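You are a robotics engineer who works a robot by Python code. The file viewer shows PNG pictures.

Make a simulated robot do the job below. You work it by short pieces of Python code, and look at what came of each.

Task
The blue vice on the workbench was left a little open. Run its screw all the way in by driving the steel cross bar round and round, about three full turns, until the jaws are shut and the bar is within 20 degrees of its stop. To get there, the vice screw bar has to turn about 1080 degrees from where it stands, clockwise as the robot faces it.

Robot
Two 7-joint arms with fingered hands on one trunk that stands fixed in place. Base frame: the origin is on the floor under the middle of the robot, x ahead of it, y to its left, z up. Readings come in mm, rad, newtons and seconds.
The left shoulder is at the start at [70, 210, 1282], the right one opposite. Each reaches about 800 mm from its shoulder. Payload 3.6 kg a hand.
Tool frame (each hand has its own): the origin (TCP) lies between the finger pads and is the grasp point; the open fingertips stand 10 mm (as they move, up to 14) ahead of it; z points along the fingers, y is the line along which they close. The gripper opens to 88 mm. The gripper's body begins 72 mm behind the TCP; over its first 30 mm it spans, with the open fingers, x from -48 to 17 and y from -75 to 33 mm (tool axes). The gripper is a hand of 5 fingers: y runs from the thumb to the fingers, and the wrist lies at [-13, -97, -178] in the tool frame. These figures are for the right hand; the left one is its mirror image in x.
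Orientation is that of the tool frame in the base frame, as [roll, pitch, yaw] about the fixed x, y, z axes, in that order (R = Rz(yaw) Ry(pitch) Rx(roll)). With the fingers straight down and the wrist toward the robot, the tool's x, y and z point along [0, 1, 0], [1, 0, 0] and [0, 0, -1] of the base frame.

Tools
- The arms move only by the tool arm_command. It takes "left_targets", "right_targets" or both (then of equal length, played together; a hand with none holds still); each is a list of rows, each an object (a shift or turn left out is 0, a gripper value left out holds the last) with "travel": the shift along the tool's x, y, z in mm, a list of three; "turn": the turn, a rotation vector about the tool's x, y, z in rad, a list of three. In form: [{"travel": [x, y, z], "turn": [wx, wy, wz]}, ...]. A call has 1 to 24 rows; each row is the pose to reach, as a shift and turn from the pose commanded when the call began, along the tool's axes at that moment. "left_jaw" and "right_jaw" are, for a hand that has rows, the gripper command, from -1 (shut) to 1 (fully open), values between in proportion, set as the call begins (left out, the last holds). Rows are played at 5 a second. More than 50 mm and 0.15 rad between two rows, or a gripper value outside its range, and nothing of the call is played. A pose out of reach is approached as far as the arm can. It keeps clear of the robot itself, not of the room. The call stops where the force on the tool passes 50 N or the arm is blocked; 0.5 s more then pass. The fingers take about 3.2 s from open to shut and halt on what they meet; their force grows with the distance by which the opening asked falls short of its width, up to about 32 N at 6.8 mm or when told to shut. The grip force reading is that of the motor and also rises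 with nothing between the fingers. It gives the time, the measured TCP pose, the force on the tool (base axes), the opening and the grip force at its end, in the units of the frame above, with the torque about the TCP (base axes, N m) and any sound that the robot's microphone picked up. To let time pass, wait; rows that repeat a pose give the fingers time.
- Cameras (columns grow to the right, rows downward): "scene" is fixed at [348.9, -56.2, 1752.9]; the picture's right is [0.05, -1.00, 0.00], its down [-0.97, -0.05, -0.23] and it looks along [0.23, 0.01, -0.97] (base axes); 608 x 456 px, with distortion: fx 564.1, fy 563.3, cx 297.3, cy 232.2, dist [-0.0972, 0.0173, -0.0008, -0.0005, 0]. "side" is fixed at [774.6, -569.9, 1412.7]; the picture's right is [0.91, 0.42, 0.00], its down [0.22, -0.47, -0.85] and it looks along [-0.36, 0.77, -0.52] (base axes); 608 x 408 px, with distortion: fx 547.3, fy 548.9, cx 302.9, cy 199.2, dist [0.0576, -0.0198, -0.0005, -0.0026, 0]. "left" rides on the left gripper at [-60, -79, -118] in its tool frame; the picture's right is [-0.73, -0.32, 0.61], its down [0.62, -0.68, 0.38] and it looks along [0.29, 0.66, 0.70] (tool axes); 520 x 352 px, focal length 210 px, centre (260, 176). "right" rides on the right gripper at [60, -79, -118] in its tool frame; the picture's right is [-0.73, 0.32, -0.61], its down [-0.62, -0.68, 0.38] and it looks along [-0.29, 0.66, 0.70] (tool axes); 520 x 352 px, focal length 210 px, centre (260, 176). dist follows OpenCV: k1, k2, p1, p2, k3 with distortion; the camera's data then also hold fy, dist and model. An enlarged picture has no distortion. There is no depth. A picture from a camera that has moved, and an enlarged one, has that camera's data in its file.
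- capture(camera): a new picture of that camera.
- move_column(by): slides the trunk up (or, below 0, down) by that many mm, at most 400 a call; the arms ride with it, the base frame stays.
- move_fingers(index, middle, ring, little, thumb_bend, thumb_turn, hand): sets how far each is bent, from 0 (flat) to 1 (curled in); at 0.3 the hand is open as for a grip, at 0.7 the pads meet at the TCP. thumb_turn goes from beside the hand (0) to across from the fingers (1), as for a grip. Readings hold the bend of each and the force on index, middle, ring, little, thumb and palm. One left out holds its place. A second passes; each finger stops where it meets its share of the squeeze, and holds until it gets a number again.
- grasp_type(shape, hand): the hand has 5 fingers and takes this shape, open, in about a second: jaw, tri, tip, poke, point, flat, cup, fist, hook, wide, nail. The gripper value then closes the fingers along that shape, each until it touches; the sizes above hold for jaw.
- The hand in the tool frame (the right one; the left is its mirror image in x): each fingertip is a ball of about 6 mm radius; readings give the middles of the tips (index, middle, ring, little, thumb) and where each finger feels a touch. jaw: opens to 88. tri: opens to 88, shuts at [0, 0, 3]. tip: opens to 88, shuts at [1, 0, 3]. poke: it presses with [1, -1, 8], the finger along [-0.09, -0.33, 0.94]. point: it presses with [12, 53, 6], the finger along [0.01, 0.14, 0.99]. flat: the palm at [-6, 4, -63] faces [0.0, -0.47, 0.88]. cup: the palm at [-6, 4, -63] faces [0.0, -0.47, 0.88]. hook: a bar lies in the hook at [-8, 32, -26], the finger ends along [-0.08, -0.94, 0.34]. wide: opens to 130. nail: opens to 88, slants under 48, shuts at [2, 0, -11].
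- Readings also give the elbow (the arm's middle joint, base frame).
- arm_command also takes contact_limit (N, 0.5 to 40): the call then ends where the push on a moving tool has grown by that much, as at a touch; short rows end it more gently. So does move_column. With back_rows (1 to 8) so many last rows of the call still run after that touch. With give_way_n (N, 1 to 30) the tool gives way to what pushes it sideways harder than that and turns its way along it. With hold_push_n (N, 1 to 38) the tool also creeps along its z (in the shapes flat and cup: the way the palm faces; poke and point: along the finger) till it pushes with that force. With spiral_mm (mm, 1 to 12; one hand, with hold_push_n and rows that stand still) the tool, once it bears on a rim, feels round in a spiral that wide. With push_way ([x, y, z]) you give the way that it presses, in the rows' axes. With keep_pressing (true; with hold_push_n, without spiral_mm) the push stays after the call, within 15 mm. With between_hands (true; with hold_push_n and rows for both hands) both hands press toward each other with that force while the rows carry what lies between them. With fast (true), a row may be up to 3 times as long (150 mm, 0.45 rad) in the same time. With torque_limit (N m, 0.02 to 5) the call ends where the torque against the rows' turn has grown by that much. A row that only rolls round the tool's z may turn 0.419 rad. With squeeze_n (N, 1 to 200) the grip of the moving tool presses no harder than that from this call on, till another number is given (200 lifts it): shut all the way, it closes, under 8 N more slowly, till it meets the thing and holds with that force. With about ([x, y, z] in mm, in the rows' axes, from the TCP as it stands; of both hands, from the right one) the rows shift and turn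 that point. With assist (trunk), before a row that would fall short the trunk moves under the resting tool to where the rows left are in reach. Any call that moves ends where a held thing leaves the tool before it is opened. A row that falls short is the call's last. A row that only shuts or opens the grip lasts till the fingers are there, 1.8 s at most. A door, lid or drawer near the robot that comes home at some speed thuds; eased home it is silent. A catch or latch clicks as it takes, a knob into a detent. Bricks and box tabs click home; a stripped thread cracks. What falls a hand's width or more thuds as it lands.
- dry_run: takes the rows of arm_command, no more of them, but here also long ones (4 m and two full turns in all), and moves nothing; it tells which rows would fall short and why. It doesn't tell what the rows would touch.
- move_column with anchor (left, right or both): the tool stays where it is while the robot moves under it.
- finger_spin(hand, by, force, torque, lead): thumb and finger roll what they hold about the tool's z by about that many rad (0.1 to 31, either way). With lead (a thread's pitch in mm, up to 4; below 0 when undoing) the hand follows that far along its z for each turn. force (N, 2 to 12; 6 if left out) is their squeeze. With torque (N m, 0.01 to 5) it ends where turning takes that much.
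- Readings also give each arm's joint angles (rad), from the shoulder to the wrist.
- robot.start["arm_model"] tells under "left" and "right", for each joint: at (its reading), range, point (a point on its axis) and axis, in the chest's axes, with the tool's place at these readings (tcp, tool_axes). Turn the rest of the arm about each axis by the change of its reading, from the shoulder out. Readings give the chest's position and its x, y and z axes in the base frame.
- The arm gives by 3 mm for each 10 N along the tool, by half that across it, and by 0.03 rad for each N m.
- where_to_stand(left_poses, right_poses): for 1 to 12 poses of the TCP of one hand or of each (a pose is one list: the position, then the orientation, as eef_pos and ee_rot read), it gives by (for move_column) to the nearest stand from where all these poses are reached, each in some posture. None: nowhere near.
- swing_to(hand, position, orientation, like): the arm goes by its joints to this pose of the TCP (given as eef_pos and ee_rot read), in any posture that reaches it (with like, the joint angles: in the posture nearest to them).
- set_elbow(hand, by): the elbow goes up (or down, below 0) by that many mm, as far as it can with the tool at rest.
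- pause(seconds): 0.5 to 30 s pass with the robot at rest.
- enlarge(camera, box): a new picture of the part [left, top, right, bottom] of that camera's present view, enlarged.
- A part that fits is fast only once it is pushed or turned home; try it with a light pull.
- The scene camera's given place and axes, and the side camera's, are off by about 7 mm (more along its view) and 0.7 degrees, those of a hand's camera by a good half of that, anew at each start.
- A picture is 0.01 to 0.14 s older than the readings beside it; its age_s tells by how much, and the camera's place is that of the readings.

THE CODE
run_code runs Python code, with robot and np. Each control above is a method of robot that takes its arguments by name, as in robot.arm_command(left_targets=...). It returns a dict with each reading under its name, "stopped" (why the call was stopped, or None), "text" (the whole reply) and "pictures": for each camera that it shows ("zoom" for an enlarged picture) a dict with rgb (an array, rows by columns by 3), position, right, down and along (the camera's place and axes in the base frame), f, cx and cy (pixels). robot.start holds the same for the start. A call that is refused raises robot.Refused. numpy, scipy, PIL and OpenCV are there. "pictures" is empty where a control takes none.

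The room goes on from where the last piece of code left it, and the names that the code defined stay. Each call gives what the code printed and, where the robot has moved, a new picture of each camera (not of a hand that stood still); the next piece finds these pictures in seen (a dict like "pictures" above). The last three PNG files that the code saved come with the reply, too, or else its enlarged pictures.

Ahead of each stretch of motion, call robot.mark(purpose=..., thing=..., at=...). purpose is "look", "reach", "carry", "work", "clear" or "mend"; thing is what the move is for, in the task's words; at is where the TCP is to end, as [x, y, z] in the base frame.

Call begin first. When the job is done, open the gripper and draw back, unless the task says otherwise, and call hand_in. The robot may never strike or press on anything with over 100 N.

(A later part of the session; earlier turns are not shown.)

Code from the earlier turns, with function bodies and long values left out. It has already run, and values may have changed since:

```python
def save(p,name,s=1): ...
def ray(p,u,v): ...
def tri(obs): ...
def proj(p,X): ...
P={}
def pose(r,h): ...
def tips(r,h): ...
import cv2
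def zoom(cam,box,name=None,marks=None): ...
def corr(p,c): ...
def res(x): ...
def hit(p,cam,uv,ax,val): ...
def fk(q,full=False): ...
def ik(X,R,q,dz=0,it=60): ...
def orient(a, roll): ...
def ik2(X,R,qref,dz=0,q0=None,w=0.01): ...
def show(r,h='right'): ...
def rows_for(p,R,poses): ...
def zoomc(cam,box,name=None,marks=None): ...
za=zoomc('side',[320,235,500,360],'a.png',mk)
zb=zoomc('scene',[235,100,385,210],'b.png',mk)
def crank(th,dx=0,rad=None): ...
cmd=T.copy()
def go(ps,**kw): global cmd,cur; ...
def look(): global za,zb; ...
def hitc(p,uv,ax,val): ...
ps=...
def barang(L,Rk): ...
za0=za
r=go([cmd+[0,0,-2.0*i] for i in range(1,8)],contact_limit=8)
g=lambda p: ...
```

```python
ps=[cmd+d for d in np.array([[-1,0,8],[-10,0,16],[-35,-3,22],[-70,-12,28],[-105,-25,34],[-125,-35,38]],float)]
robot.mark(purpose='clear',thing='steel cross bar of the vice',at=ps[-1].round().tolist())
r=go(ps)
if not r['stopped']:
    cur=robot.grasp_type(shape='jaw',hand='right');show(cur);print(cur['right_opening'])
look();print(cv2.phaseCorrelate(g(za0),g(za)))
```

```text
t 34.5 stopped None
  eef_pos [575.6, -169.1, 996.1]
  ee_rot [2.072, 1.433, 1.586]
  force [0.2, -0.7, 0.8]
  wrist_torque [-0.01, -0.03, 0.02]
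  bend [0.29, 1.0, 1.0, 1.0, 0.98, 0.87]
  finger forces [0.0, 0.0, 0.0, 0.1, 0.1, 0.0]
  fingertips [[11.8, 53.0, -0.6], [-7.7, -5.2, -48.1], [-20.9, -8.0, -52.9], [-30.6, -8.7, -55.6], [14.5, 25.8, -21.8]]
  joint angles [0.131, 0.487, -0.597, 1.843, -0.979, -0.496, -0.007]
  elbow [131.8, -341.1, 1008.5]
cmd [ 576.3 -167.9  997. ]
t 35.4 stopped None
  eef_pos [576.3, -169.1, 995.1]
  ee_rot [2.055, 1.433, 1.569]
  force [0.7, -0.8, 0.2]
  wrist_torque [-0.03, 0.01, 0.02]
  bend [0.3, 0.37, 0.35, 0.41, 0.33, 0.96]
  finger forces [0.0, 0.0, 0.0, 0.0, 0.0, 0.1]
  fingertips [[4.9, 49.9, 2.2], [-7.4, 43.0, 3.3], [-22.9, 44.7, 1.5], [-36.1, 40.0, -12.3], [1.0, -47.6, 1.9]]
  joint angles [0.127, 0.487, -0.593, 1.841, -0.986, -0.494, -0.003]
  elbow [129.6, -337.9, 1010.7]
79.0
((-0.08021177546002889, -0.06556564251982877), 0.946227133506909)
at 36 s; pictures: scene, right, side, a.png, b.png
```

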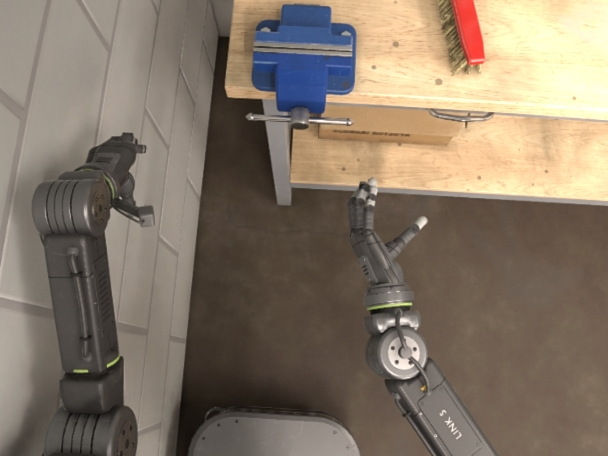

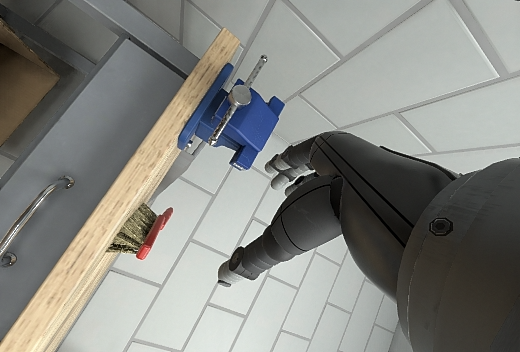

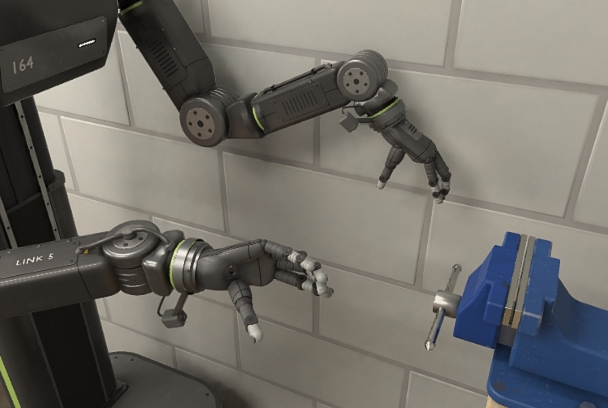

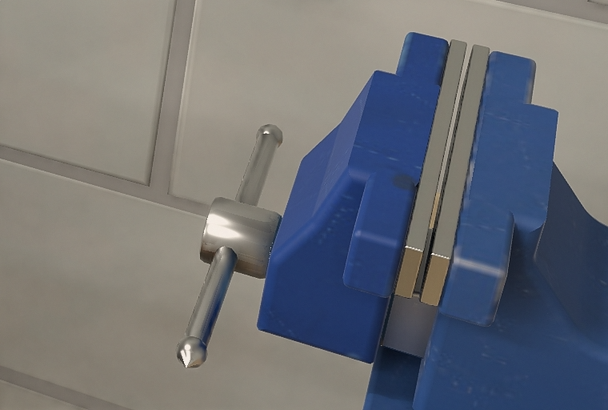

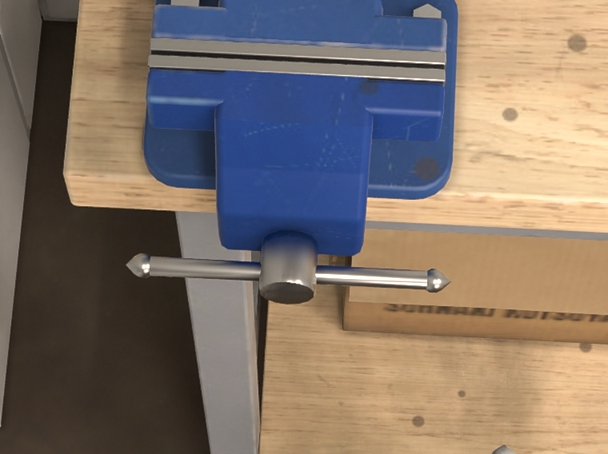

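Request:
hand_in()

```text
Handed in.
```

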